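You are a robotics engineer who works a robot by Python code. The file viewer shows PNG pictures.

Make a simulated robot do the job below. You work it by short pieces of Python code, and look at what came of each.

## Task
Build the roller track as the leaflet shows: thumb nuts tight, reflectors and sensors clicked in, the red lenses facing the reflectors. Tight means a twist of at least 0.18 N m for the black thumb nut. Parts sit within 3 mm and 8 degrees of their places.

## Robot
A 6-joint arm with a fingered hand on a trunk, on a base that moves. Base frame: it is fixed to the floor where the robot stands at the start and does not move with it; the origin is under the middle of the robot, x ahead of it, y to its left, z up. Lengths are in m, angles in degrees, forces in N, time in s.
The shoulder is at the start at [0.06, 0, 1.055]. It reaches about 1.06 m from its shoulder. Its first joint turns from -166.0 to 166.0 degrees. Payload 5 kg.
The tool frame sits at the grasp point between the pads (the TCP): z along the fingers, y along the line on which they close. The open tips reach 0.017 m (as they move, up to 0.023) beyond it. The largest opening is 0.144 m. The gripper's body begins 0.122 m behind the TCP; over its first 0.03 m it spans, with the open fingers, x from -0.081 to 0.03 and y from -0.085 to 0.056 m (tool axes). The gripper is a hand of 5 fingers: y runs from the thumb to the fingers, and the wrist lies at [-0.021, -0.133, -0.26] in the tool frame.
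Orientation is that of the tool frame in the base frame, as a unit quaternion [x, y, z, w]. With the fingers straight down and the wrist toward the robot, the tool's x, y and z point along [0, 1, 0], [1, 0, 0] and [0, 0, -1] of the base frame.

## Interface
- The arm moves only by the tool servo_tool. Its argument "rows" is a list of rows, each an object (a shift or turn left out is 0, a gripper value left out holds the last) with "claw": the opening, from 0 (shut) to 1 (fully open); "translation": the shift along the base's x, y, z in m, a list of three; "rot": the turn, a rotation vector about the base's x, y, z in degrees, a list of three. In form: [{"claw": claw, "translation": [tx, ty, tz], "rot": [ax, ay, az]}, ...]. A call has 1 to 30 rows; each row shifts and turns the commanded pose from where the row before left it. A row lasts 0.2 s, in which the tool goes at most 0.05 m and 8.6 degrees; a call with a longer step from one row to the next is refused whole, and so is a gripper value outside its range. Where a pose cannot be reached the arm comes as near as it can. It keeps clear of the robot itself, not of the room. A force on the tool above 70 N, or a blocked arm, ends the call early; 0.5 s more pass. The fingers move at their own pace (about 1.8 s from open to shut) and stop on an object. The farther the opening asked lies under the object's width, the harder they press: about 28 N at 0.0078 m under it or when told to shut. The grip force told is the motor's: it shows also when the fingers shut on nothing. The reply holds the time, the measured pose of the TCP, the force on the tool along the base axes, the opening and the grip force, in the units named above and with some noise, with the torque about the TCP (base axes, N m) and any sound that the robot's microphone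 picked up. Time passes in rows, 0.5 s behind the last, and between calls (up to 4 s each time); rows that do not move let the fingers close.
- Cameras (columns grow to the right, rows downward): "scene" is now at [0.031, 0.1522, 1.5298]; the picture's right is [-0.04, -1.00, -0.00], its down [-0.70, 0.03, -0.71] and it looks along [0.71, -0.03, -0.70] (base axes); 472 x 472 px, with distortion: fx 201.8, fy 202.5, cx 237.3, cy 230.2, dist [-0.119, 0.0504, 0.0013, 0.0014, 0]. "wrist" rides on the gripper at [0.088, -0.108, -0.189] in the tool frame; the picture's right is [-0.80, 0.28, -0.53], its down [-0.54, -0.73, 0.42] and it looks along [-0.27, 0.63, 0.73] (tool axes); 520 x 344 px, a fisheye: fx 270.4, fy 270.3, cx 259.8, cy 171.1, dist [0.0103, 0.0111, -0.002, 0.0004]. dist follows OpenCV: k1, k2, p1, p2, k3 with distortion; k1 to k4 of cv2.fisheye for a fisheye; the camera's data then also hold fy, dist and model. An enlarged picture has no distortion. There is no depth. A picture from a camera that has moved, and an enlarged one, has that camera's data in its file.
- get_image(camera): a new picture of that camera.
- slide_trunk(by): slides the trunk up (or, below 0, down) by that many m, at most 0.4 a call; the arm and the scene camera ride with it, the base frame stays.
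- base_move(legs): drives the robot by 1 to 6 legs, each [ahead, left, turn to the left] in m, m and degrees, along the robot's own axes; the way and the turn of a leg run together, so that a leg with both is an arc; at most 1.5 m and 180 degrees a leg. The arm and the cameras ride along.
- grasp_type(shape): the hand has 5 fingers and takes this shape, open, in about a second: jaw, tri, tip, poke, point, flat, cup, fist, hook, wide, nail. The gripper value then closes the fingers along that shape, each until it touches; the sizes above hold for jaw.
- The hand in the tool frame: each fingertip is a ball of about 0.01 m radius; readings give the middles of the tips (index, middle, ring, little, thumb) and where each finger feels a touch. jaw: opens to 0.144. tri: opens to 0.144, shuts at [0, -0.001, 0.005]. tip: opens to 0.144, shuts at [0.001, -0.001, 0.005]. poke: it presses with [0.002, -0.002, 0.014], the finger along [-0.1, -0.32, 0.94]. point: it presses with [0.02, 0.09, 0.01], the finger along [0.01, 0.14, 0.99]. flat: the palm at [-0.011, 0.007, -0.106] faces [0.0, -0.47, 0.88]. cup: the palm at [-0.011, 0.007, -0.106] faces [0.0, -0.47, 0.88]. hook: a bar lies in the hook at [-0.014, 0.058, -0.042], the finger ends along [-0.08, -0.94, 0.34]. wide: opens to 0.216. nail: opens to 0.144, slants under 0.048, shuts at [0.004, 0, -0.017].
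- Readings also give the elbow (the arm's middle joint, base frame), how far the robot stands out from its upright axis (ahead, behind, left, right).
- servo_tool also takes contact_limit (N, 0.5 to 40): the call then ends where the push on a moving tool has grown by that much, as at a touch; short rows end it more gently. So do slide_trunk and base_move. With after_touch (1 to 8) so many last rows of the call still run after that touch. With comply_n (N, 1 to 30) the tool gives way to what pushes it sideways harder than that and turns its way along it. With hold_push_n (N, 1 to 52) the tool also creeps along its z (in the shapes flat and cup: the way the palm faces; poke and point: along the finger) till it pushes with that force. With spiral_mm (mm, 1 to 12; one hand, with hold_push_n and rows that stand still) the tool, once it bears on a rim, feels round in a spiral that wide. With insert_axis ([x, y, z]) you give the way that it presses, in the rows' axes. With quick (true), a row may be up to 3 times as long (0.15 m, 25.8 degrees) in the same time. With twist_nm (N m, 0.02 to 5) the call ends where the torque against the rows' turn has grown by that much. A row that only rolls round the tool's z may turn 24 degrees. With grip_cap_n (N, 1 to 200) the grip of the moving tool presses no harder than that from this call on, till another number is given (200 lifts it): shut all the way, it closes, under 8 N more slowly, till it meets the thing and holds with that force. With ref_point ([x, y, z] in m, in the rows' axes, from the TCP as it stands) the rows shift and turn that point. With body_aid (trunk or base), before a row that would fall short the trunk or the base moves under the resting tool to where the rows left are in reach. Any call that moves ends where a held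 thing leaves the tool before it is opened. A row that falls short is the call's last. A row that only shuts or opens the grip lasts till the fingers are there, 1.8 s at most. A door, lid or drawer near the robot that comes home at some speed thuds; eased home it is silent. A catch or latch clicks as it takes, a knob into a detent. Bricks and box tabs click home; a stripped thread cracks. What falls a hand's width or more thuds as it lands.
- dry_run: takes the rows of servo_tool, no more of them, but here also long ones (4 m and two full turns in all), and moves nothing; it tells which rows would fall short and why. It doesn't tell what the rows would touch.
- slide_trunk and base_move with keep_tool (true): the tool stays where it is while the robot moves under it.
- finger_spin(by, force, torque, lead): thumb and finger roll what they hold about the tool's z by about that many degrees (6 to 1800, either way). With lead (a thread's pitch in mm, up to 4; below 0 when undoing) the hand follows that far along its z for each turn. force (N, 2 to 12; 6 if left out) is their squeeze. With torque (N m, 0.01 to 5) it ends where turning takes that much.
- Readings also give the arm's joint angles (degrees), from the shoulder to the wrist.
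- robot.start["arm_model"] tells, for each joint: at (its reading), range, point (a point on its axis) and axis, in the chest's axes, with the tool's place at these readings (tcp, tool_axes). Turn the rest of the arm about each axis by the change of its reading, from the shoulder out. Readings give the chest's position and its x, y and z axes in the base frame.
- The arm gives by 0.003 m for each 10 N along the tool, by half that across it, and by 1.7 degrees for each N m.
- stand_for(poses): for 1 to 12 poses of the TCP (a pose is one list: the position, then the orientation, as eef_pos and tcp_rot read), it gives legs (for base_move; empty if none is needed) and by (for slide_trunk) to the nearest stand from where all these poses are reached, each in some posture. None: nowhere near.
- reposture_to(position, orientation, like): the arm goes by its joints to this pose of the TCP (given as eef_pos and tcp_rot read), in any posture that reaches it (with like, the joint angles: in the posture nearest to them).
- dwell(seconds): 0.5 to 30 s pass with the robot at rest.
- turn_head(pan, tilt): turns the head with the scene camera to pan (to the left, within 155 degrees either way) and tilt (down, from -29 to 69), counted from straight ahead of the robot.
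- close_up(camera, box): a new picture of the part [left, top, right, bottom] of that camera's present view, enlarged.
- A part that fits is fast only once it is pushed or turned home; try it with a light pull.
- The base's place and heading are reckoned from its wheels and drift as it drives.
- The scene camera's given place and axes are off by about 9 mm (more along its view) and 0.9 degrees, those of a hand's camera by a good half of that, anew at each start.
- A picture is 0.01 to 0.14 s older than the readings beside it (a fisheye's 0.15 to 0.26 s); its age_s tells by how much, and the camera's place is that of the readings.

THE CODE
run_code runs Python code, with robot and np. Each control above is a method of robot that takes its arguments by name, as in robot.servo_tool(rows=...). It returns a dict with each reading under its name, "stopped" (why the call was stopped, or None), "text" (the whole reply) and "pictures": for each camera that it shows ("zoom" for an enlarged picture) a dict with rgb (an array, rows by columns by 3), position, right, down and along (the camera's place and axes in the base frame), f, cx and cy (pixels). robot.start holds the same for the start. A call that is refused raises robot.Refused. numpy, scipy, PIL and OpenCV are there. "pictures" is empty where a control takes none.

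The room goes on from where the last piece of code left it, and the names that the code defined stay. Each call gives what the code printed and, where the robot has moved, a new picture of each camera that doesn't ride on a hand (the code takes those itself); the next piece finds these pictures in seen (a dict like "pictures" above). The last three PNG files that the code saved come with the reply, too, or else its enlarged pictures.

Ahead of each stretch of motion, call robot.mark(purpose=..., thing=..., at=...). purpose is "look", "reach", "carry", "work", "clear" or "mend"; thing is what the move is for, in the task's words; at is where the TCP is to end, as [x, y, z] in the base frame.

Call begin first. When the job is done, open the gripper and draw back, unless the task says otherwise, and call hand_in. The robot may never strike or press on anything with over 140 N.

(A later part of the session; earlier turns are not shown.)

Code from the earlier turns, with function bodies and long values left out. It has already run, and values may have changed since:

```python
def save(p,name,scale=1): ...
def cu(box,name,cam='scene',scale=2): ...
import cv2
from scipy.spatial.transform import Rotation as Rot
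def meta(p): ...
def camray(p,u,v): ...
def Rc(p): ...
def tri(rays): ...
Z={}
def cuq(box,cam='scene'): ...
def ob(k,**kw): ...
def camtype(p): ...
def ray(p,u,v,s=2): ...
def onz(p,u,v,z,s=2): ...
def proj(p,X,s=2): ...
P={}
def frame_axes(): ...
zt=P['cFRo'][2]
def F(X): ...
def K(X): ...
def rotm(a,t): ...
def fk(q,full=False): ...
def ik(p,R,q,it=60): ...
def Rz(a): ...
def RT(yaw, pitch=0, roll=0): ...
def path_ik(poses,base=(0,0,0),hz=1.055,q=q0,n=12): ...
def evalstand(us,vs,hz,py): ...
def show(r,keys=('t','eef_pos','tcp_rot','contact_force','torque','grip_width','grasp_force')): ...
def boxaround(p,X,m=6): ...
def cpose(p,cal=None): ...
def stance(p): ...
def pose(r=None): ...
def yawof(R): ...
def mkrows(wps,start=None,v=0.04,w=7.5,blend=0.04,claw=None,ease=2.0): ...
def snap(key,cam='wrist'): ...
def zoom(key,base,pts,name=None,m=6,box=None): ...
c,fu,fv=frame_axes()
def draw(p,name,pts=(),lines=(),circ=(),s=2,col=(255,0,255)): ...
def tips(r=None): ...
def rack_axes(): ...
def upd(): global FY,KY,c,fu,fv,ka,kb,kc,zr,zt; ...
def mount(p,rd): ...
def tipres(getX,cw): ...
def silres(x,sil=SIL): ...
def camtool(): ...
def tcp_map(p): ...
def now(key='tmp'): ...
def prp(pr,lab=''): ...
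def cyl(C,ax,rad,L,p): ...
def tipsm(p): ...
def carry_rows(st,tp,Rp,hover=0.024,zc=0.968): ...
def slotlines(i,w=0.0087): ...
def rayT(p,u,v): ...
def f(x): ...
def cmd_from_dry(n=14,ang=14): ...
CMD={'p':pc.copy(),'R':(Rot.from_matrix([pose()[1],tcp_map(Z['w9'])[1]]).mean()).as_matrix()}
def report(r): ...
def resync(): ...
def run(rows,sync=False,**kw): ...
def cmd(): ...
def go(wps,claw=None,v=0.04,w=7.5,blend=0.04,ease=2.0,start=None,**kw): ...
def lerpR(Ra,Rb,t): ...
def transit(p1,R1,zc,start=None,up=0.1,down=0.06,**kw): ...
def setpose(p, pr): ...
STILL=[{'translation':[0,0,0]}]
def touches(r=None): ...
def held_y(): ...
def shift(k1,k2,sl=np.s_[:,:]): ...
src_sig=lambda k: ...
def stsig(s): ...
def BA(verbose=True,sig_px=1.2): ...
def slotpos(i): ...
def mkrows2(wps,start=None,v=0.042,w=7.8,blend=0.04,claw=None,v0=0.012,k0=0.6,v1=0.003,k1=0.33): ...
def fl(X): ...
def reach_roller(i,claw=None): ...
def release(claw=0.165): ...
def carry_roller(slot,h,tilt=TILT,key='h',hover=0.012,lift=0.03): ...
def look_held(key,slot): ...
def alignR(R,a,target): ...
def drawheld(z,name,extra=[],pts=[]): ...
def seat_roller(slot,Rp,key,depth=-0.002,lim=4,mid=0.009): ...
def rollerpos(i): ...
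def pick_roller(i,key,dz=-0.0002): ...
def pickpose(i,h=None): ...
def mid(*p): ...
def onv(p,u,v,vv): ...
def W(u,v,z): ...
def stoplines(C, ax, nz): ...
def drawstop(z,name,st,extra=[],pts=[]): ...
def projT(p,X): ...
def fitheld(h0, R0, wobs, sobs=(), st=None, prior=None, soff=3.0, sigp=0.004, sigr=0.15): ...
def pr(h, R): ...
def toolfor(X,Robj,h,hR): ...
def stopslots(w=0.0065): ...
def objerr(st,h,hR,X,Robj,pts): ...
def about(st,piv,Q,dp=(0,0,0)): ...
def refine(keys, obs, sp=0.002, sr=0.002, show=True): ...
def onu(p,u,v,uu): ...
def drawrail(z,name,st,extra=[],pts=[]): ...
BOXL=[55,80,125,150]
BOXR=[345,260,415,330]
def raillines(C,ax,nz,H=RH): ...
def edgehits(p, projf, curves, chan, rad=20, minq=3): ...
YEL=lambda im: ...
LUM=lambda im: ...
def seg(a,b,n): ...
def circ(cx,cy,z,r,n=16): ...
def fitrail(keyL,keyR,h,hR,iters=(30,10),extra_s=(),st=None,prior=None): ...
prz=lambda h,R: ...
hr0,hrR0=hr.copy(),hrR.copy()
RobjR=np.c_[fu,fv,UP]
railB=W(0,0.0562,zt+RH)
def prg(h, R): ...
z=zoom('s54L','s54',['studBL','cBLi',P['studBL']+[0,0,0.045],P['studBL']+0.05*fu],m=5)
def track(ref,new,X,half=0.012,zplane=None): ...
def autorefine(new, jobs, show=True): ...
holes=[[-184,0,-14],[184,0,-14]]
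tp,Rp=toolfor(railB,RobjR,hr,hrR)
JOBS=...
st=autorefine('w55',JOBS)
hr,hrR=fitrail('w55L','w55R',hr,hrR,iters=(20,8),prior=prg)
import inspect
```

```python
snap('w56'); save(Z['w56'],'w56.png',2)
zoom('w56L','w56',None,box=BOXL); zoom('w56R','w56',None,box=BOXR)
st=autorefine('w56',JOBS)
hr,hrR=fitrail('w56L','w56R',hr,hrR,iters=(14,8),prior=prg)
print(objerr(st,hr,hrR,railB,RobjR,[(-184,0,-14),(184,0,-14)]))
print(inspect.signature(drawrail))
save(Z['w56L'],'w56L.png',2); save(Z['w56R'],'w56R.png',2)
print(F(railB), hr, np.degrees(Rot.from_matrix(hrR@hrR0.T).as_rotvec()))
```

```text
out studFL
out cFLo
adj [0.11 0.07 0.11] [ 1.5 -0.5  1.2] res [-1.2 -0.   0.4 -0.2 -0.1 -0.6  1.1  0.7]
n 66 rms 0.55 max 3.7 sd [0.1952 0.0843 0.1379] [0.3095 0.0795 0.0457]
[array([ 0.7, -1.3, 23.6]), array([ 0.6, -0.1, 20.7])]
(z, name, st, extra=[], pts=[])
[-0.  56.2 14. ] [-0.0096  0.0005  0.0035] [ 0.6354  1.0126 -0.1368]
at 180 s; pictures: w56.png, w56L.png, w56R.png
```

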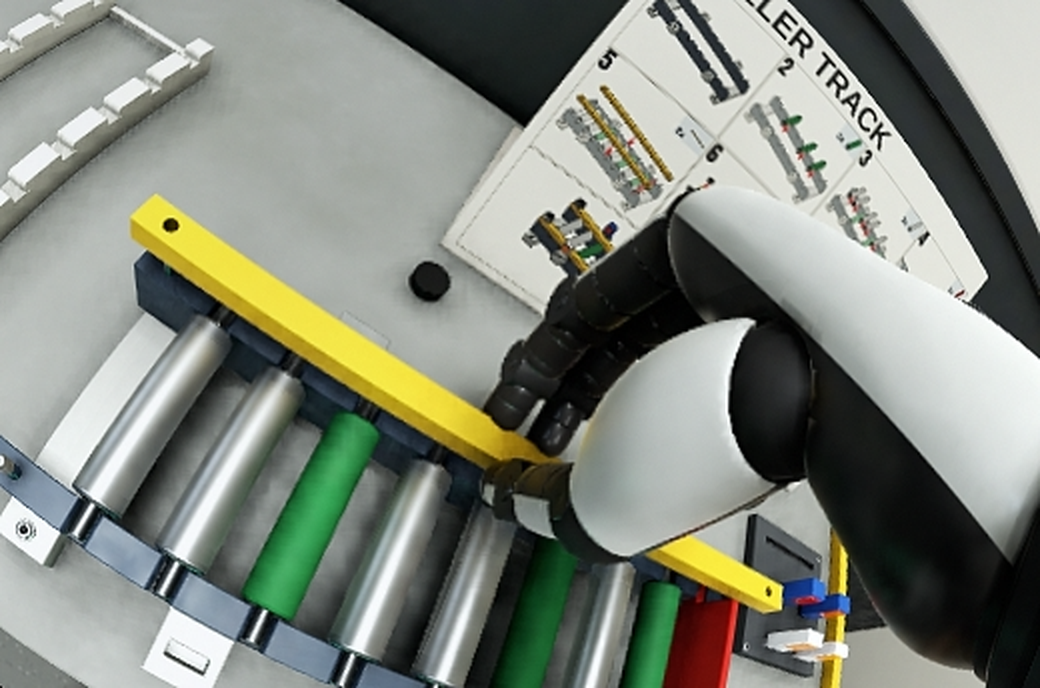

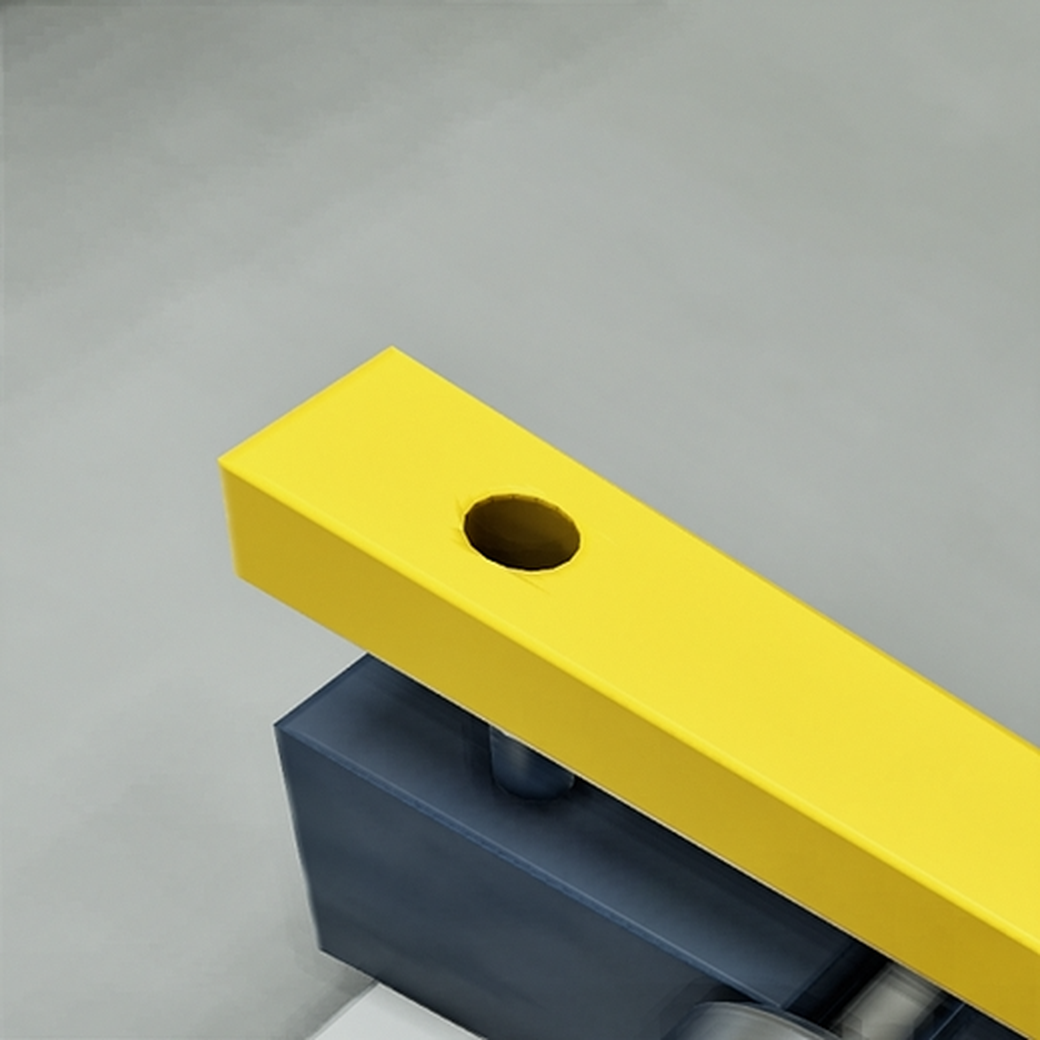

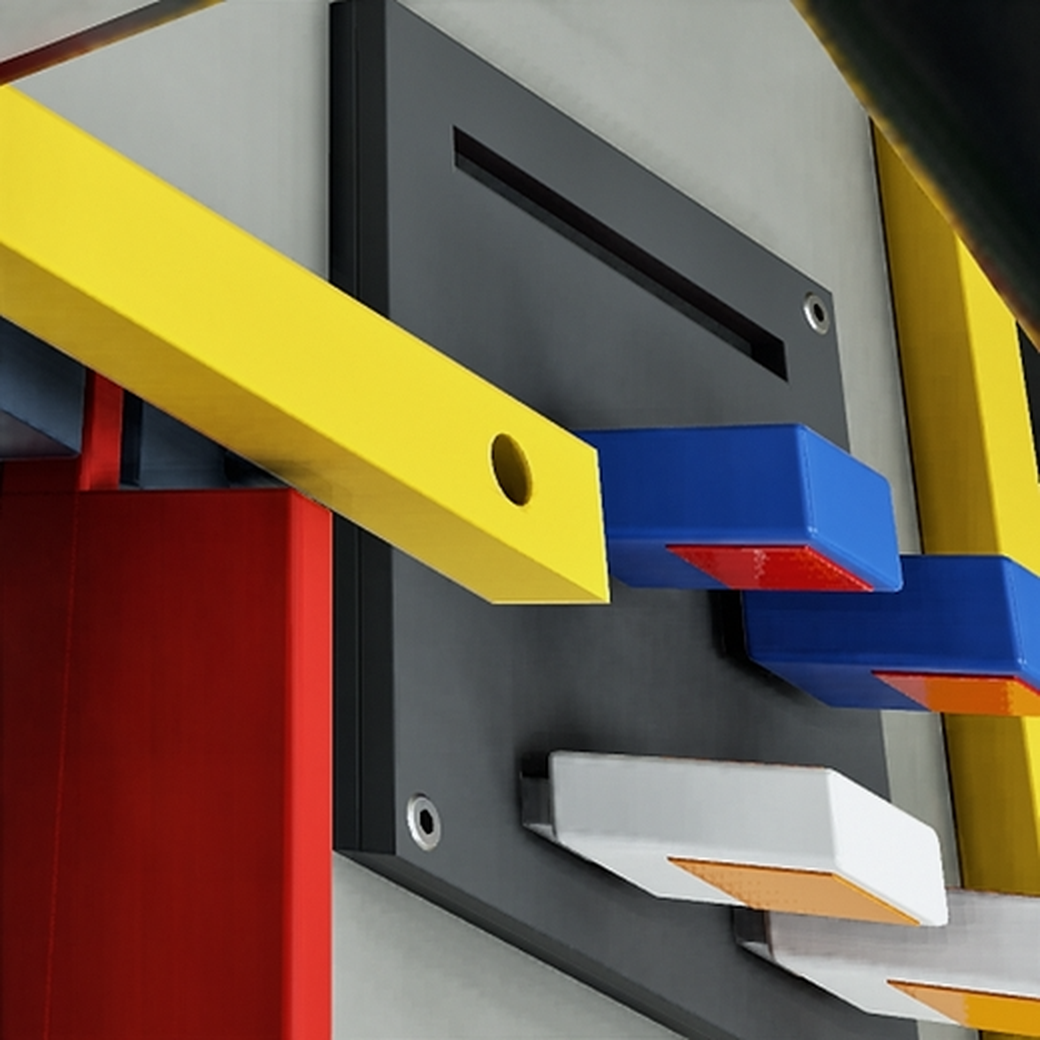

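```python
robot.mark(purpose='carry',thing='yellow rail',at=fl(CMD['p']+[0,0,-0.022]))
d=(-0.4*fu+0.5*fv)/1000+np.array([0,0,-0.0025])
rows=[{'translation':fl(d/2),'rot':[0,0,-0.07]}]*2
r=run(rows+[STILL]*1 if isinstance(STILL,dict) else rows+STILL)
def measrail(key,X,Robj,jobs=None):
    global st,hr,hrR
    snap(key); zoom(key+'L',key,None,box=BOXL); zoom(key+'R',key,None,box=BOXR)
    st=autorefine(key,jobs or JOBS)
    hr,hrR=fitrail(key+'L',key+'R',hr,hrR,iters=(20,8),prior=prg)
    print(objerr(st,hr,hrR,X,Robj,[(-184,0,-14),(184,0,-14)]), hr, np.degrees(Rot.from_matrix(hrR@hrR0.T).as_rotvec()))
measrail('w57',railB,RobjR)
save(Z['w57L'],'w57L.png',2)
```

```text
t 181.2 p [0.6505 0.1443 0.9378] yaw -8.0 err [-1.5 -0.4  0.6] [0.3  0.11 0.33] F [0.4, -0.3, -1.0] T [-0.01, 0.01, 0.02] w 0.012 g 15.4 ['touch: [[0.0117, 0.0081, 0.0049], [-0.0122, 0.0084, 0.005], -, -, [-0.0006, -0.007, 0.004]]']
out studFL
out cFLo
adj [0.06 0.07 0.1 ] [ 0.4 -0.6 -0.3] res [-0.9  0.1 -0.  -0.2  0.  -0.7  1.1  0.6]
n 66 rms 0.58 max 3.7 sd [0.1957 0.0831 0.1376] [0.3117 0.0796 0.0456]
[array([ 1. , -0.8, 19.3]), array([ 1. ,  0.2, 19.7])] [-0.0096  0.0005  0.0034] [ 0.5991  0.511  -0.1184]
at 181 s; pictures: scene, w57L.png
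```

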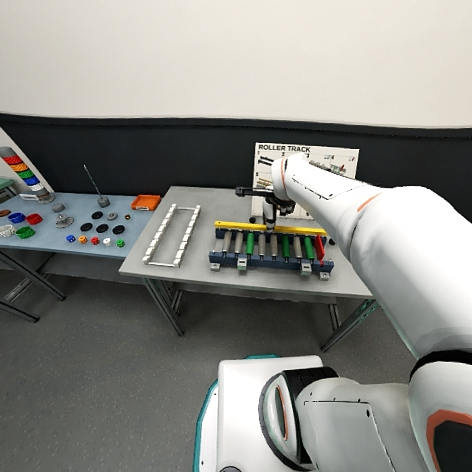

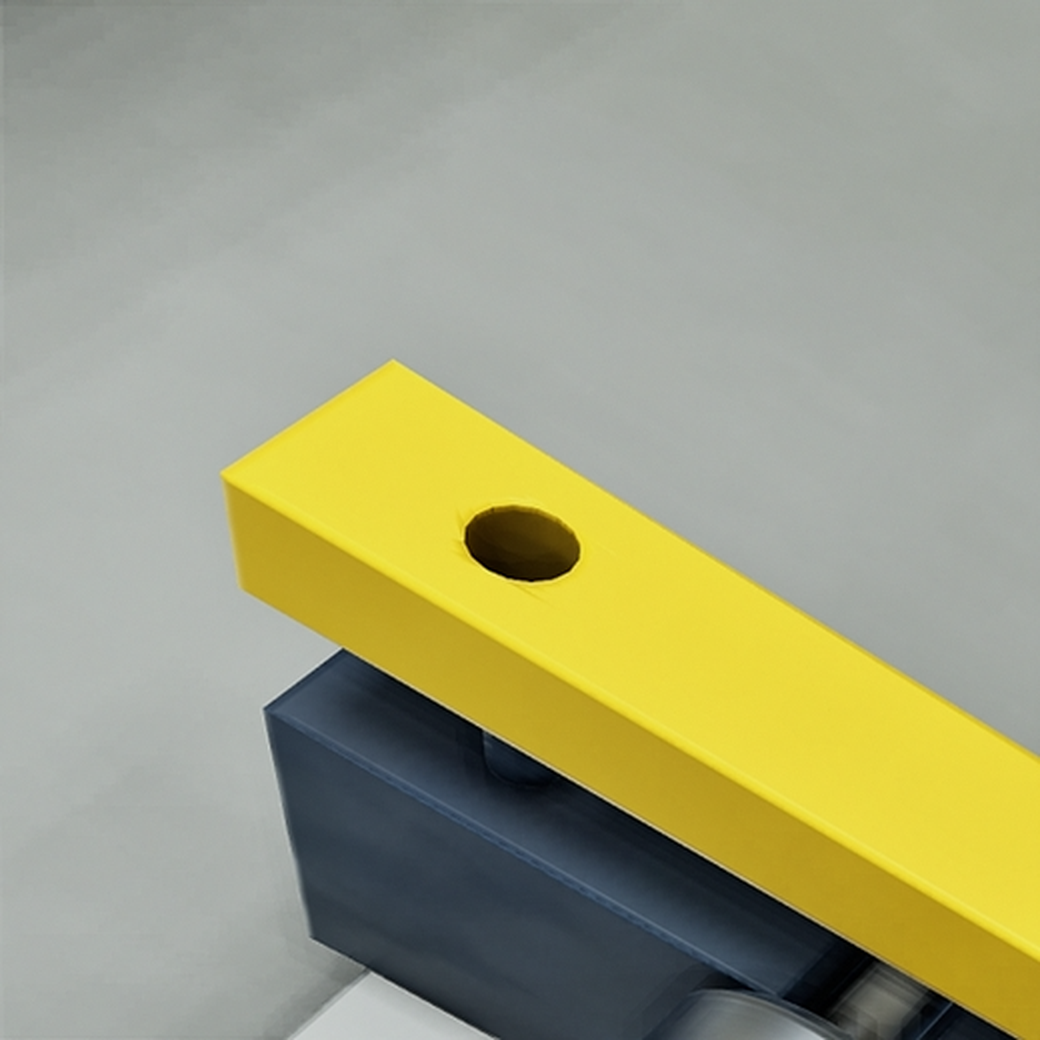

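```python
d=(-1.1*fu+0.3*fv)/1000
rows=[{'translation':fl(d),'rot':[0,0,-0.05]},{'translation':[0,0,-0.0015]},{'translation':[0,0,-0.0015]}]
r=run(rows+([STILL] if isinstance(STILL,dict) else STILL),contact_limit=4)
measrail('w58',railB,RobjR)
save(Z['w58L'],'w58L.png',2)
```

```text
t 182.2 p [0.6522 0.1466 0.9346] yaw -8.0 err [-0.3  0.9  0.4] [0.31 0.27 0.38] F [-0.6, -0.2, -1.0] T [0.03, 0.01, -0.03] w 0.0117 g 15.5 ['touch: [[0.0117, 0.0086, 0.0046], [-0.0107, 0.0077, 0.0052], -, -, [0.0, -0.0081, 0.0047]]']
out studFL
out cFLo
adj [0.07 0.07 0.04] [ 0.3 -0.9 -0.3] res [-0.9 -0.   0.1 -0.2 -0.  -0.5  1.   0.6]
n 46 rms 1.2 max 7.2 sd [0.2221 0.115  0.1922] [0.3348 0.106  0.0606]
[array([-1. , -0.7, 19.5]), array([-1. , -1.4, 18.1])] [-0.0093 -0.0006  0.0018] [0.5585 0.7737 0.111 ]
at 182 s; pictures: scene, w58L.png
```

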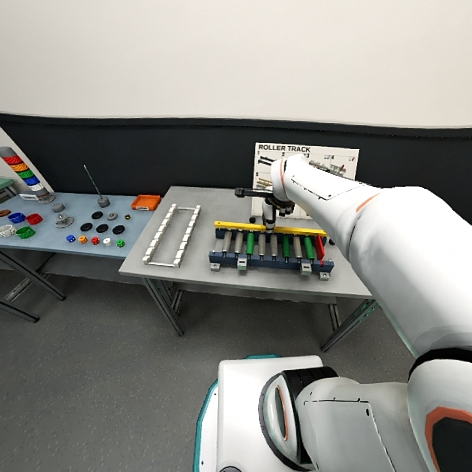

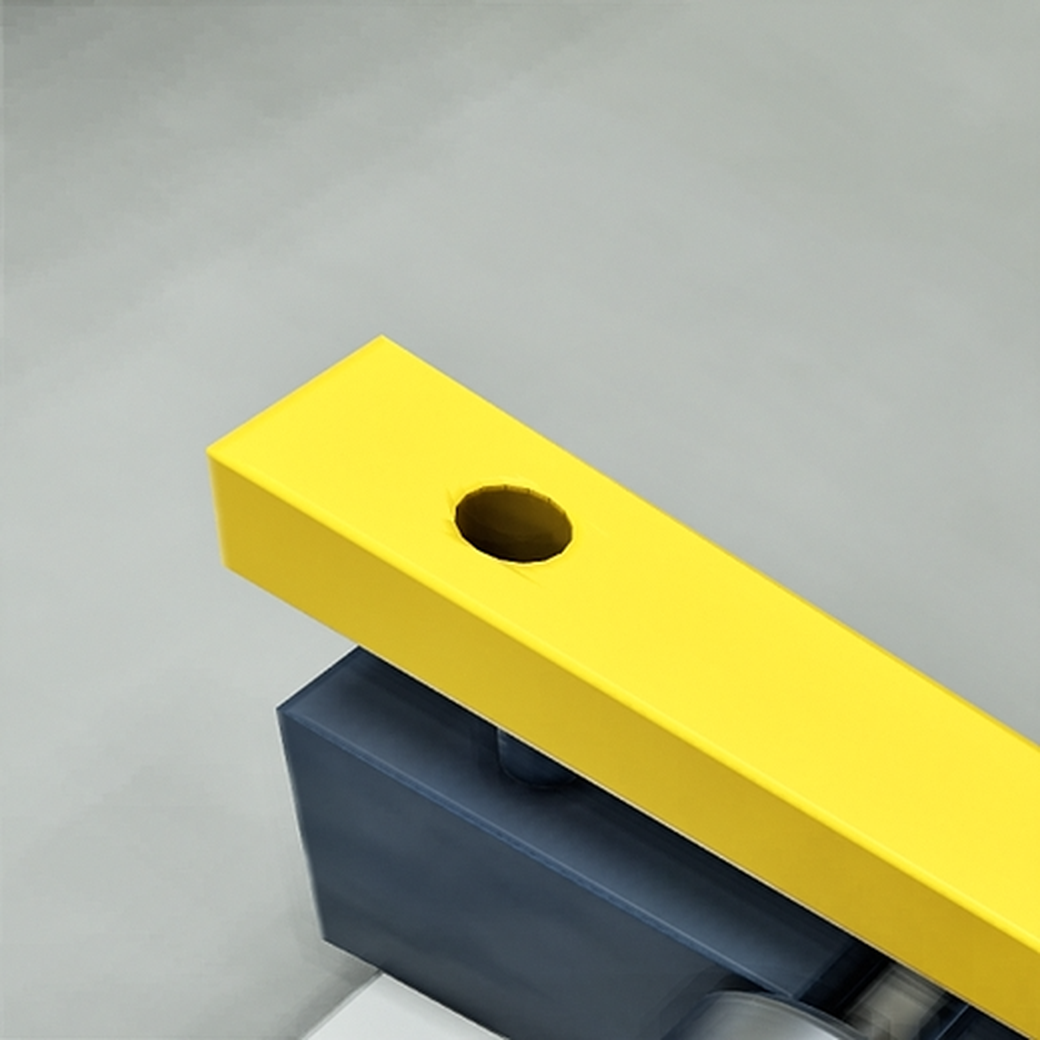

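```python
hr,hrR=fitrail('w58L','w58R',hr,hrR,iters=(30,14,8),prior=prz)
print(objerr(st,hr,hrR,railB,RobjR,[(-184,0,-14),(184,0,-14)]), hr, np.degrees(Rot.from_matrix(hrR@hrR0.T).as_rotvec()))
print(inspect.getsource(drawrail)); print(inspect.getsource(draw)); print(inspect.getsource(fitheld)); print(prg,prz)
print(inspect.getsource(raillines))
```

```text
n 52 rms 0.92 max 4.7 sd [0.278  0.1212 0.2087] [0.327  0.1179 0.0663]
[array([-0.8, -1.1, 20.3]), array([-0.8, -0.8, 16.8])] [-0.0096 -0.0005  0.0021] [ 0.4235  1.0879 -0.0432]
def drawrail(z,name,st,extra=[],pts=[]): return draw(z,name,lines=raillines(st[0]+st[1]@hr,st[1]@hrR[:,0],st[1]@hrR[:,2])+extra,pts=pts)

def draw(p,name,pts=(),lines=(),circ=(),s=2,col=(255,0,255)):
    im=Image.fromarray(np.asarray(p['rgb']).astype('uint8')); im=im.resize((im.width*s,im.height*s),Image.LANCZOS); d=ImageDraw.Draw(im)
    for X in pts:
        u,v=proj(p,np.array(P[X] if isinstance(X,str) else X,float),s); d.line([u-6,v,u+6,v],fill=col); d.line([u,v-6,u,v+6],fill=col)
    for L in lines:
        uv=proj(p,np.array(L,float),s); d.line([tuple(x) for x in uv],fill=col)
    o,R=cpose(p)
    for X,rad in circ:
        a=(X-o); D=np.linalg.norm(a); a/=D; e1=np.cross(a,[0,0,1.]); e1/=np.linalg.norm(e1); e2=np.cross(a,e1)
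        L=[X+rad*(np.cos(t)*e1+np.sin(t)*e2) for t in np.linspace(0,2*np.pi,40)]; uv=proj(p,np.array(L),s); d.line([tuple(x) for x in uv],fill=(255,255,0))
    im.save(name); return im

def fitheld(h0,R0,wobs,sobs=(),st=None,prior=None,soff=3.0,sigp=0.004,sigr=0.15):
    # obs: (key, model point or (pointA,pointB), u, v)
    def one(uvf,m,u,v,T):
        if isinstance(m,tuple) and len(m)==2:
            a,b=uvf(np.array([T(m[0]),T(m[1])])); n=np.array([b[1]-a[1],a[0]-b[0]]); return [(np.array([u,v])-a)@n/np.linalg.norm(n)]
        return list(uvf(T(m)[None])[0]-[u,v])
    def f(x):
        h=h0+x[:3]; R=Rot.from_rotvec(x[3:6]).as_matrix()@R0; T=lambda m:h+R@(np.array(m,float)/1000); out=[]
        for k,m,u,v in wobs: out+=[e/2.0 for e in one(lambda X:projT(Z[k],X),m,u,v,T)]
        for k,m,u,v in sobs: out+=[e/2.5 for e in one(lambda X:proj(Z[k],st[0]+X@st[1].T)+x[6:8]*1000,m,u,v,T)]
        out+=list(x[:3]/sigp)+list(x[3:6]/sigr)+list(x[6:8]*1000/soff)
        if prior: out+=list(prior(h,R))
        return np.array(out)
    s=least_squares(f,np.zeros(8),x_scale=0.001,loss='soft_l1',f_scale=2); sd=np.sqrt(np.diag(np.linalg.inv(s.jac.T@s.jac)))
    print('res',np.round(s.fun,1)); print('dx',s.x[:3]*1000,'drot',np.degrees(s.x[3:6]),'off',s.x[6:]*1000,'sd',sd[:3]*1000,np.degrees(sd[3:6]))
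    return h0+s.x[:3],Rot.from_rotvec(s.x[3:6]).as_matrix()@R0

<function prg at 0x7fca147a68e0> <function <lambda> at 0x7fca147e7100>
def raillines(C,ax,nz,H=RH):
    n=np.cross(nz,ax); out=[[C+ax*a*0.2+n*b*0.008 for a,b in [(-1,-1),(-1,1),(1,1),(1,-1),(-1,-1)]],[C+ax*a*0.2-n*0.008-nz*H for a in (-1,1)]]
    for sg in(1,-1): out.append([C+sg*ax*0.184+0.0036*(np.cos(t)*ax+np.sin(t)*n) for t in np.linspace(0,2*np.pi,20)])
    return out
at 182 s; pictures: none, as the robot has not moved
```

```python
def studlines(u,v):
    out=[[W(u+3*np.cos(t),v+3*np.sin(t),z) for t in np.linspace(0,2*np.pi,20)] for z in (0,19.9)]
    return out+[[W(u,v,0),W(u,v,19.9)]]
drawrail(Z['w58L'],'w58L.png',st,extra=studlines(-184,56.1))
drawrail(Z['w58R'],'w58R.png',st,extra=studlines(184,56.1))
```

```text
at 182 s; pictures: w58L.png, w58R.png
```

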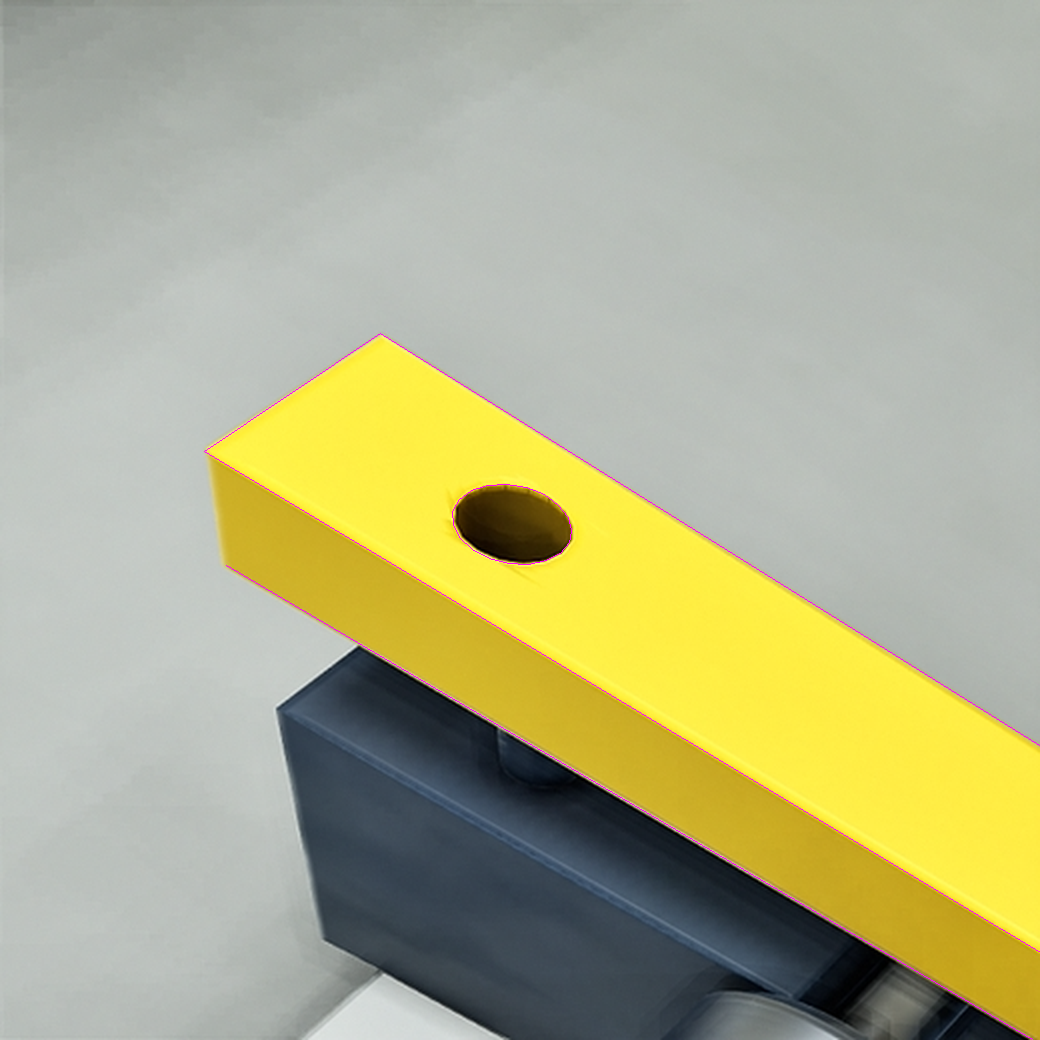

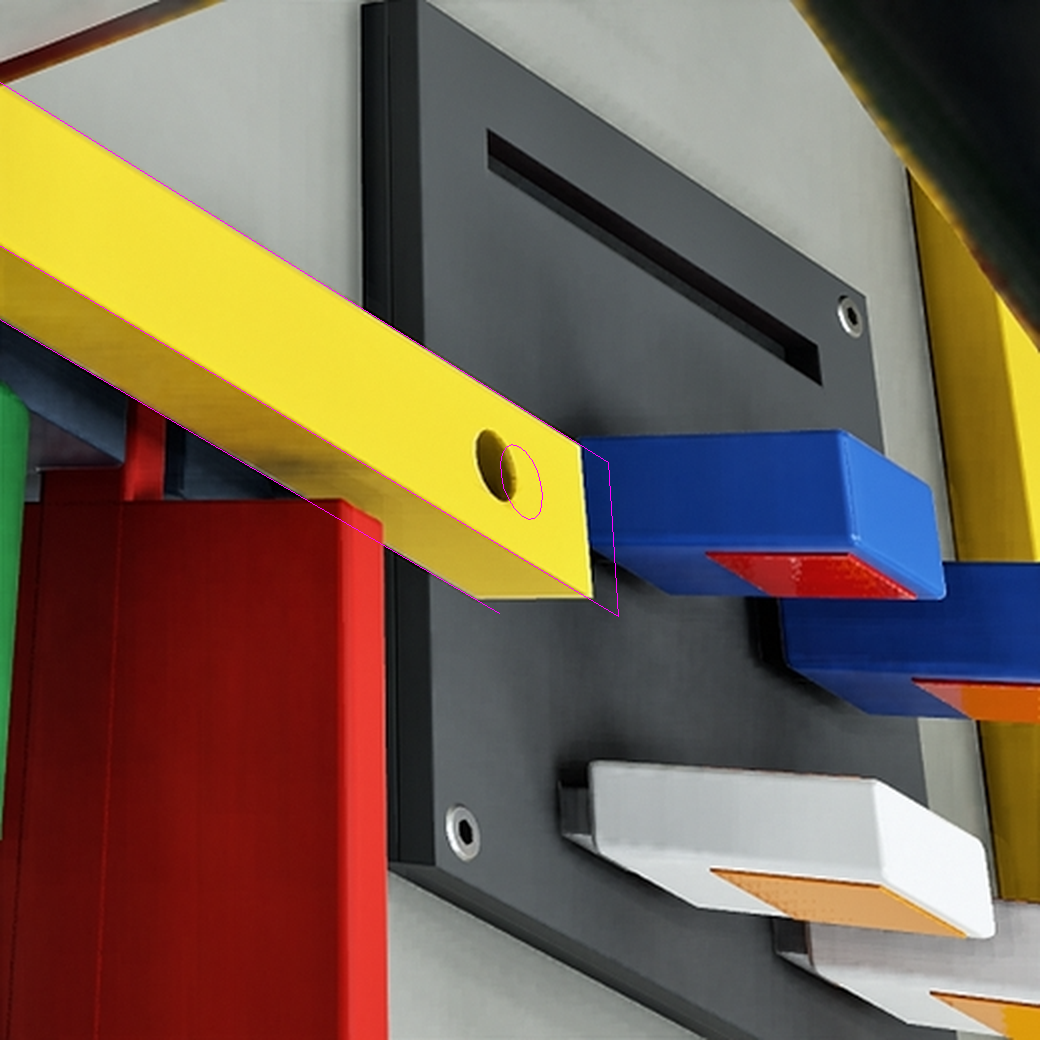

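```python
h_,R_=hr+np.array([0,0,0.0015]),Rot.from_rotvec(np.radians([0,0.7,0])).as_matrix()@hrR
hr,hrR=fitrail('w58L','w58R',h_,R_,iters=(20,14,8),prior=prg)
print(objerr(st,hr,hrR,railB,RobjR,[(-184,0,-14),(184,0,-14)]), hr, np.degrees(Rot.from_matrix(hrR@hrR0.T).as_rotvec()))
print(F(P['studBL']) if 'studBL' in P else None)
```

```text
n 64 rms 0.51 max 3.2 sd [0.1881 0.083  0.1347] [0.3189 0.077  0.0448]
[array([-1. , -1.1, 20.1]), array([-1. ,  0.8, 13.8])] [-0.0095  0.0004  0.0036] [ 0.7229  1.5273 -0.3055]
[-183.9952   56.0393   19.8886]
at 182 s; pictures: none, as the robot has not moved
```

```python
d=(0.5*fu+0.5*fv)/1000
rows=[{'translation':fl(d/2),'rot':[0,0,-0.11]}]*2
SS=[STILL] if isinstance(STILL,dict) else STILL
r=run(rows+SS)
measrail('w59',railB,RobjR)
def studlines(u,v):
    out=[[W((u+3*np.cos(t))/1000,(v+3*np.sin(t))/1000,zt+z/1000) for t in np.linspace(0,2*np.pi,20)] for z in (0,19.9)]
    return out
drawrail(Z['w59L'],'w59L.png',st,extra=studlines(-184,56.1))
drawrail(Z['w59R'],'w59R.png',st,extra=studlines(184,56.1))
```

```text
t 183.0 p [0.6521 0.1454 0.9361] yaw -8.4 err [-0.8  0.3  1.9] [0.22 0.19 0.2 ] F [0.1, -1.3, -1.8] T [0.0, 0.02, 0.04] w 0.0117 g 16.2 ['touch: [[0.012, 0.0089, 0.005], [-0.0115, 0.0083, 0.0047], -, -, [0.0001, -0.008, 0.0043]]']
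out studFL
out cFLo
adj [ 0.03  0.03 -0.05] [-0.1 -0.9  1.6] res [-0.8 -1.1  0.2  0.6  0.1 -0.4  0.7  0.8]
n 65 rms 0.51 max 3.2 sd [0.1877 0.0827 0.135 ] [0.3135 0.0769 0.0446]
[array([-0.2,  0.7, 20.5]), array([-0.2,  0.3, 14.3])] [-0.0095  0.0004  0.0036] [ 0.6437  1.5473 -0.4099]
at 183 s; pictures: scene, w59L.png, w59R.png
```

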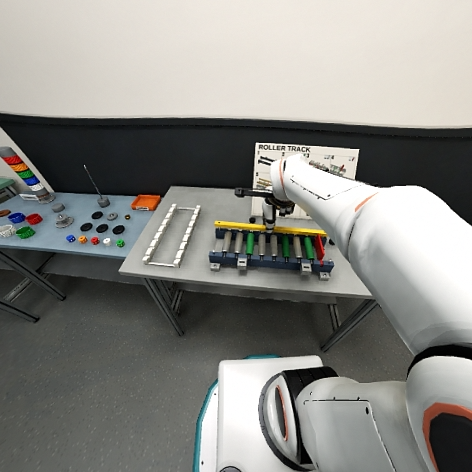

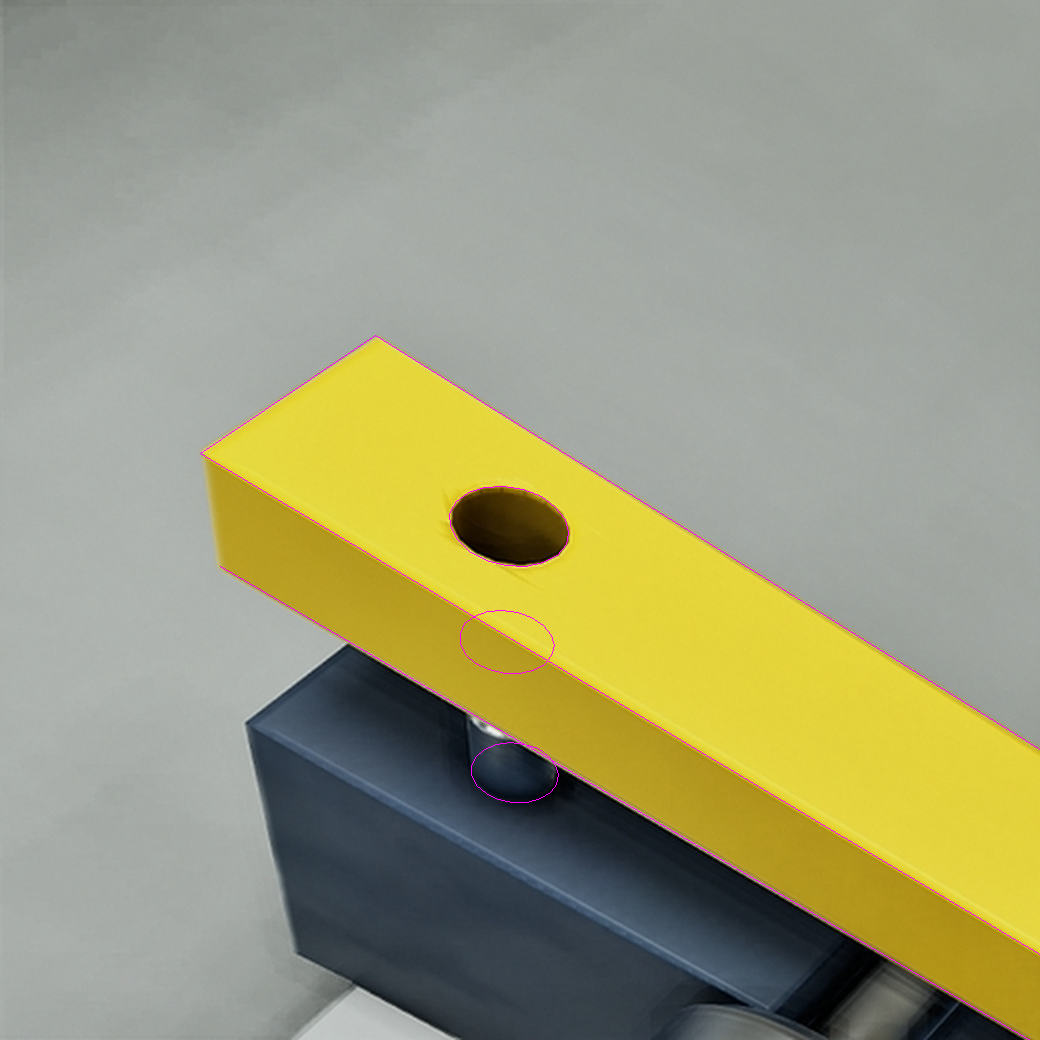

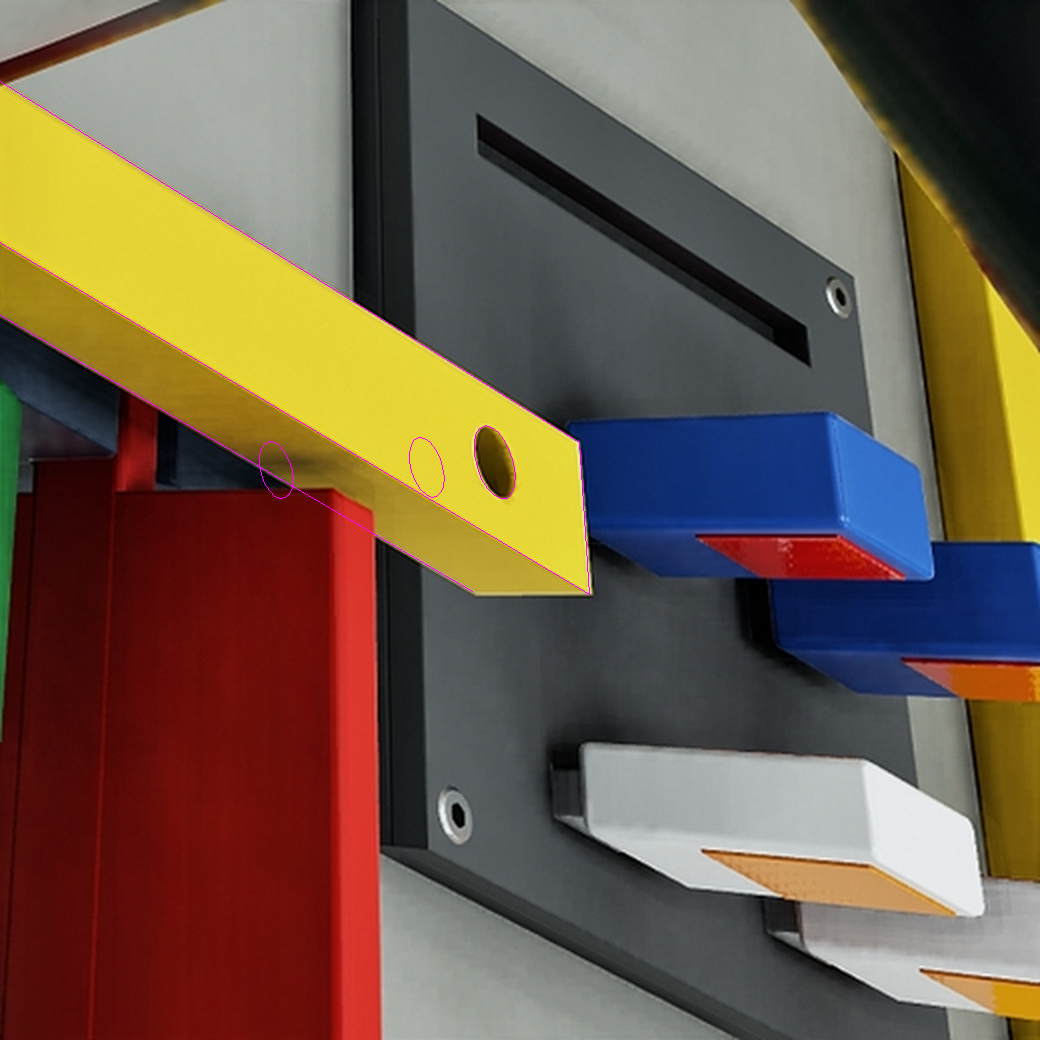

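```python
d=(-0.15*fv)/1000+np.array([0,0,-0.0036])
rv=-0.9*fv+np.array([0,0,0.03])
rows=[{'translation':fl(d/3),'rot':fl(rv/3)}]*3
r=run(rows+SS,contact_limit=4)
measrail('w60',railB,RobjR)
drawrail(Z['w60L'],'w60L.png',st,extra=studlines(-184,56.1))
```

```text
t 184.0 p [0.6532 0.1456 0.9304] yaw -8.3 err [ 0.4  0.4 -0.2] [0.23 0.21 0.24] F [0.1, 0.6, -1.3] T [0.0, 0.01, 0.01] w 0.0102 g 15.9 ['touch: [[0.0134, 0.0077, 0.0054], [-0.012, 0.0075, 0.0049], -, -, [0.0003, -0.0084, 0.0038]]']
out studFL
out cFLo
out screwFL
adj [ 0.04 -0.02  0.01] [-0.   1.7  1.9] res [-0.7  0.4  0.  -0.7  0.9 -0.2]
n 7 rms 0.79 max 2.5 sd [0.2975 0.188  0.3025] [1.7623 0.1676 0.1079]
[array([-1.3,  1. , 14. ]), array([-1.3, -1.4, 13.9])] [-0.0092 -0.0002  0.0033] [ 1.1414  1.5825 -0.1462]
at 184 s; pictures: scene, w60L.png
```

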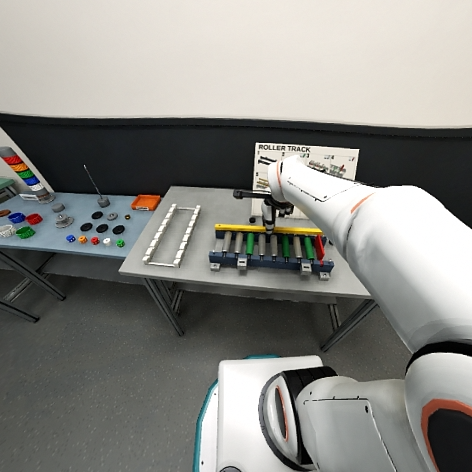

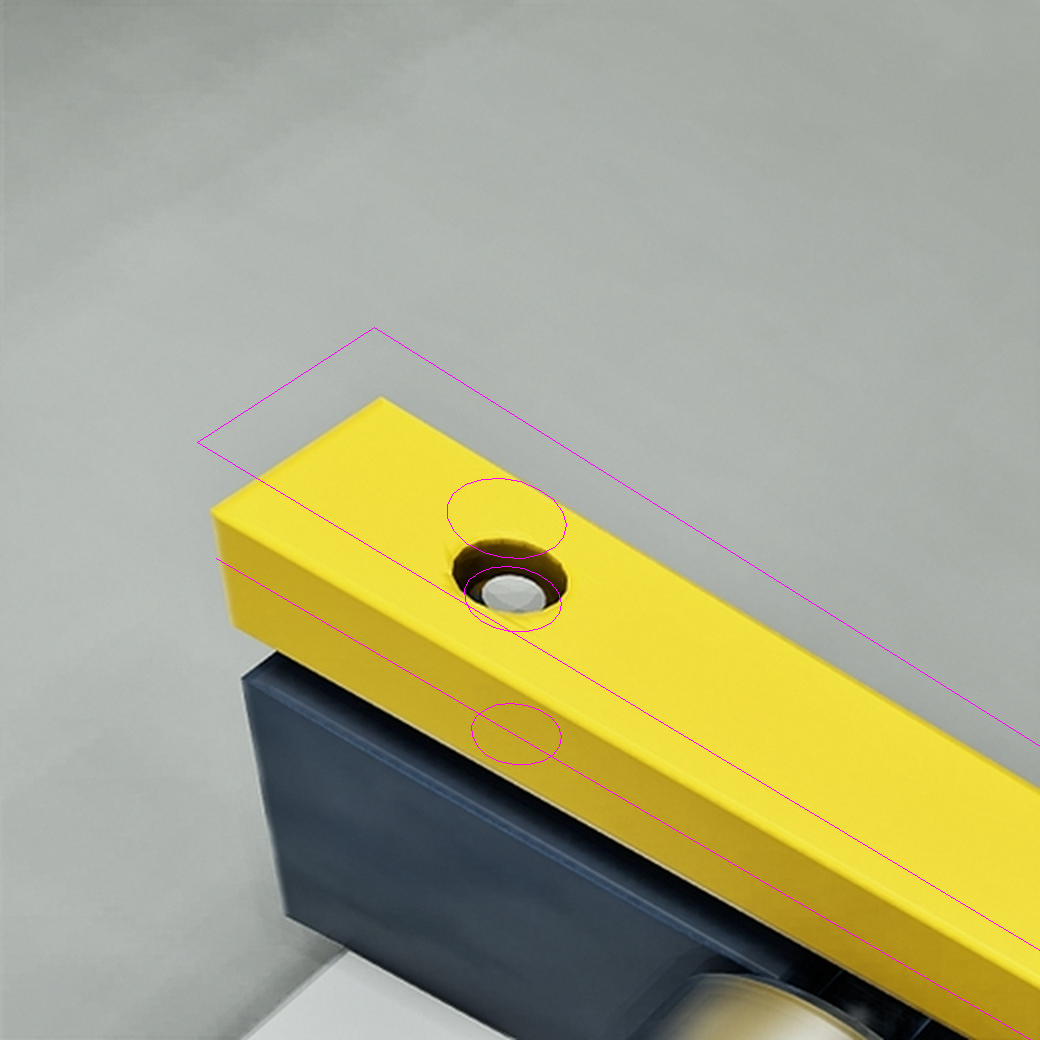

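```python
save(Z['w60'],'w60.png',2)
drawrail(Z['w60R'],'w60R.png',st,extra=studlines(184,56.1))
h_,R_=hr+np.array([0,0,0.004]),Rot.from_rotvec(np.radians([0,-1.0,0])).as_matrix()@hrR
h2,R2=fitrail('w60L','w60R',h_,R_,iters=(40,20,8),prior=None)
print(objerr(st,h2,R2,railB,RobjR,[(-184,0,-14),(184,0,-14)]), h2, np.degrees(Rot.from_matrix(R2@hrR0.T).as_rotvec()))
```

```text
n 44 rms 1.24 max 3.4 sd [0.3264 0.1432 0.2341] [0.4275 0.138  0.0764]
[array([-1.4,  1.6,  5.5]), array([-1.5, -2.5, 10.9])] [-0.0087 -0.0004  0.0091] [0.8039 0.7265 0.149 ]
at 184 s; pictures: w60.png, w60R.png
```

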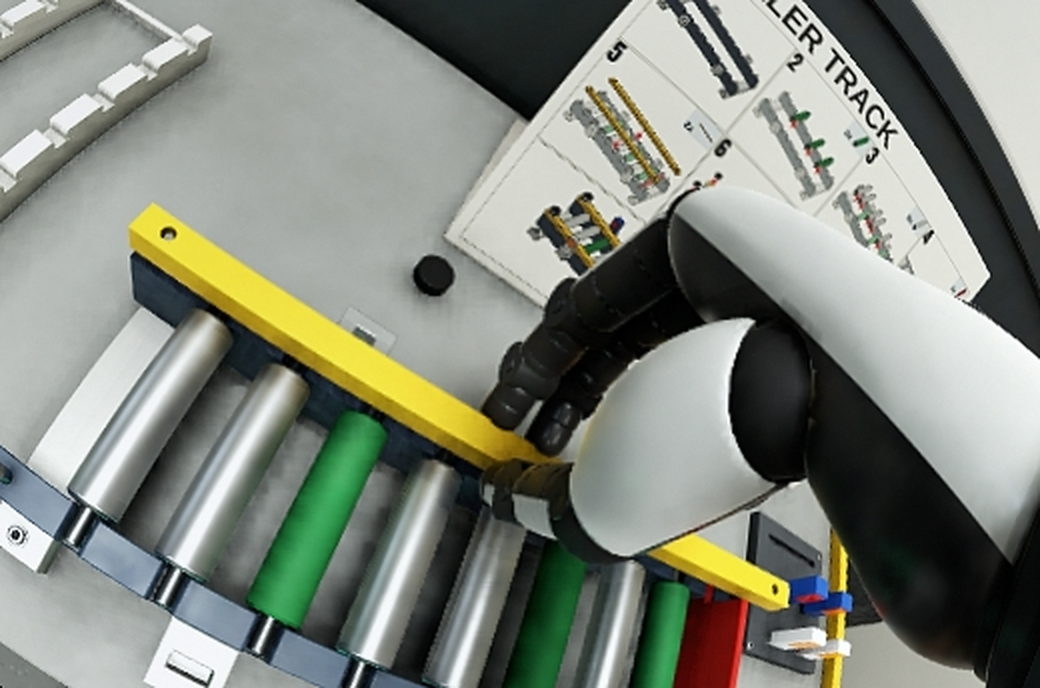

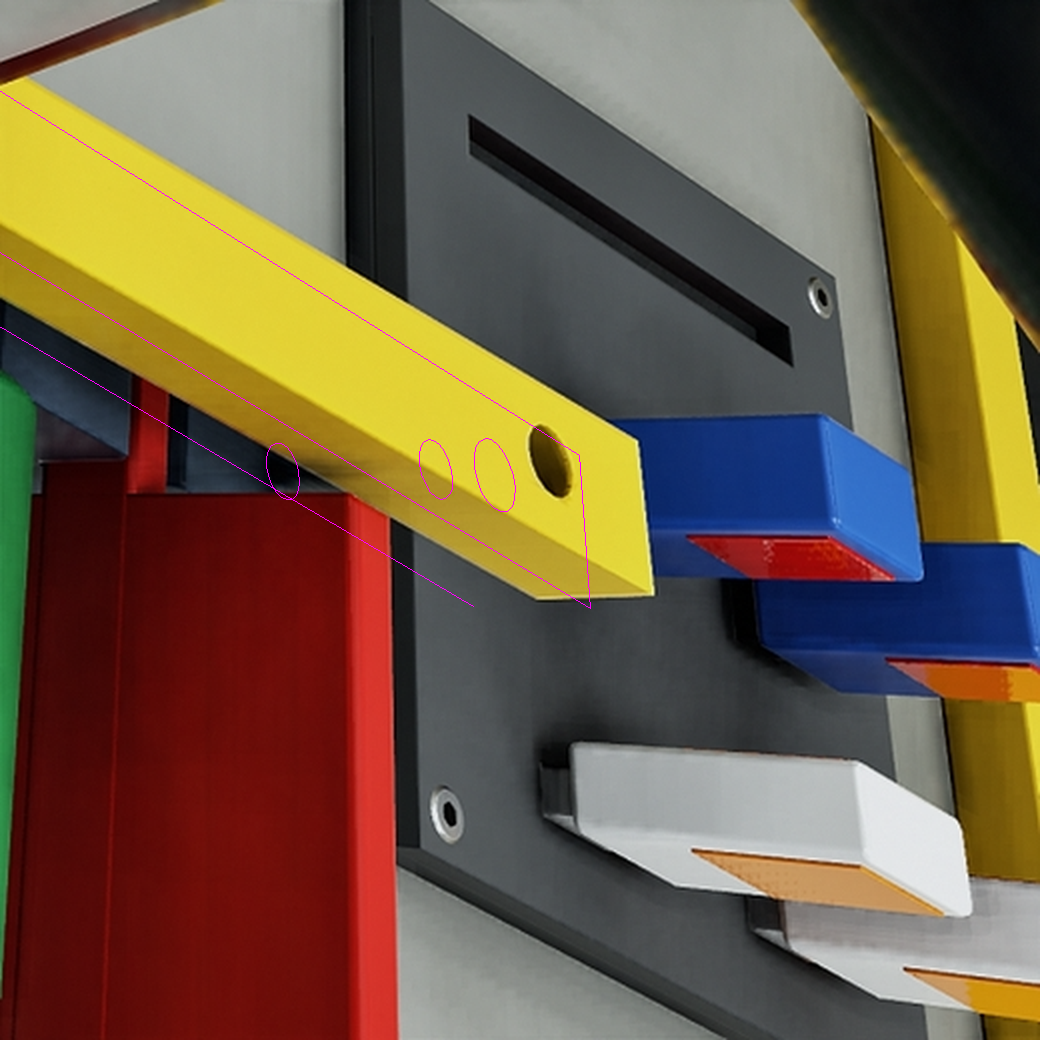

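```python
best=None
for ang in (-2.0,-2.4,-2.8):
    h_,R_=hr+np.array([0,0,0.001]),Rot.from_rotvec(np.radians([0,ang,-0.25])).as_matrix()@hrR
    h2,R2=fitrail('w60L','w60R',h_,R_,iters=(25,14,8),prior=None)
    print(objerr(st,h2,R2,railB,RobjR,[(-184,0,-14),(184,0,-14)]), h2, np.degrees(Rot.from_matrix(R2@hrR0.T).as_rotvec()))
hr,hrR=h2,R2
drawrail(Z['w60L'],'w60L.png',st,extra=studlines(-184,56.1))
drawrail(Z['w60R'],'w60R.png',st,extra=studlines(184,56.1))
zoom('w60G','w60',None,box=[225,190,305,270],name='w60G.png');
```

```text
n 66 rms 0.47 max 2.7 sd [0.2826 0.1072 0.1923] [0.3142 0.1138 0.0639]
[array([-0.4,  0.5,  7.3]), array([-0.6,  0.1, 20.3])] [-0.0095  0.0003  0.0035] [ 1.2865 -0.4638 -0.4035]
n 66 rms 0.48 max 2.7 sd [0.2829 0.1073 0.1925] [0.3144 0.1139 0.0639]
[array([-0.4,  0.5,  7.3]), array([-0.6,  0.1, 20.3])] [-0.0095  0.0003  0.0035] [ 1.2702 -0.4655 -0.4024]
n 66 rms 0.47 max 2.7 sd [0.2828 0.1073 0.1924] [0.3144 0.1138 0.0639]
[array([-0.4,  0.5,  7.3]), array([-0.6,  0.1, 20.3])] [-0.0095  0.0003  0.0035] [ 1.2777 -0.4644 -0.4032]
at 184 s; pictures: w60L.png, w60R.png, w60G.png
```

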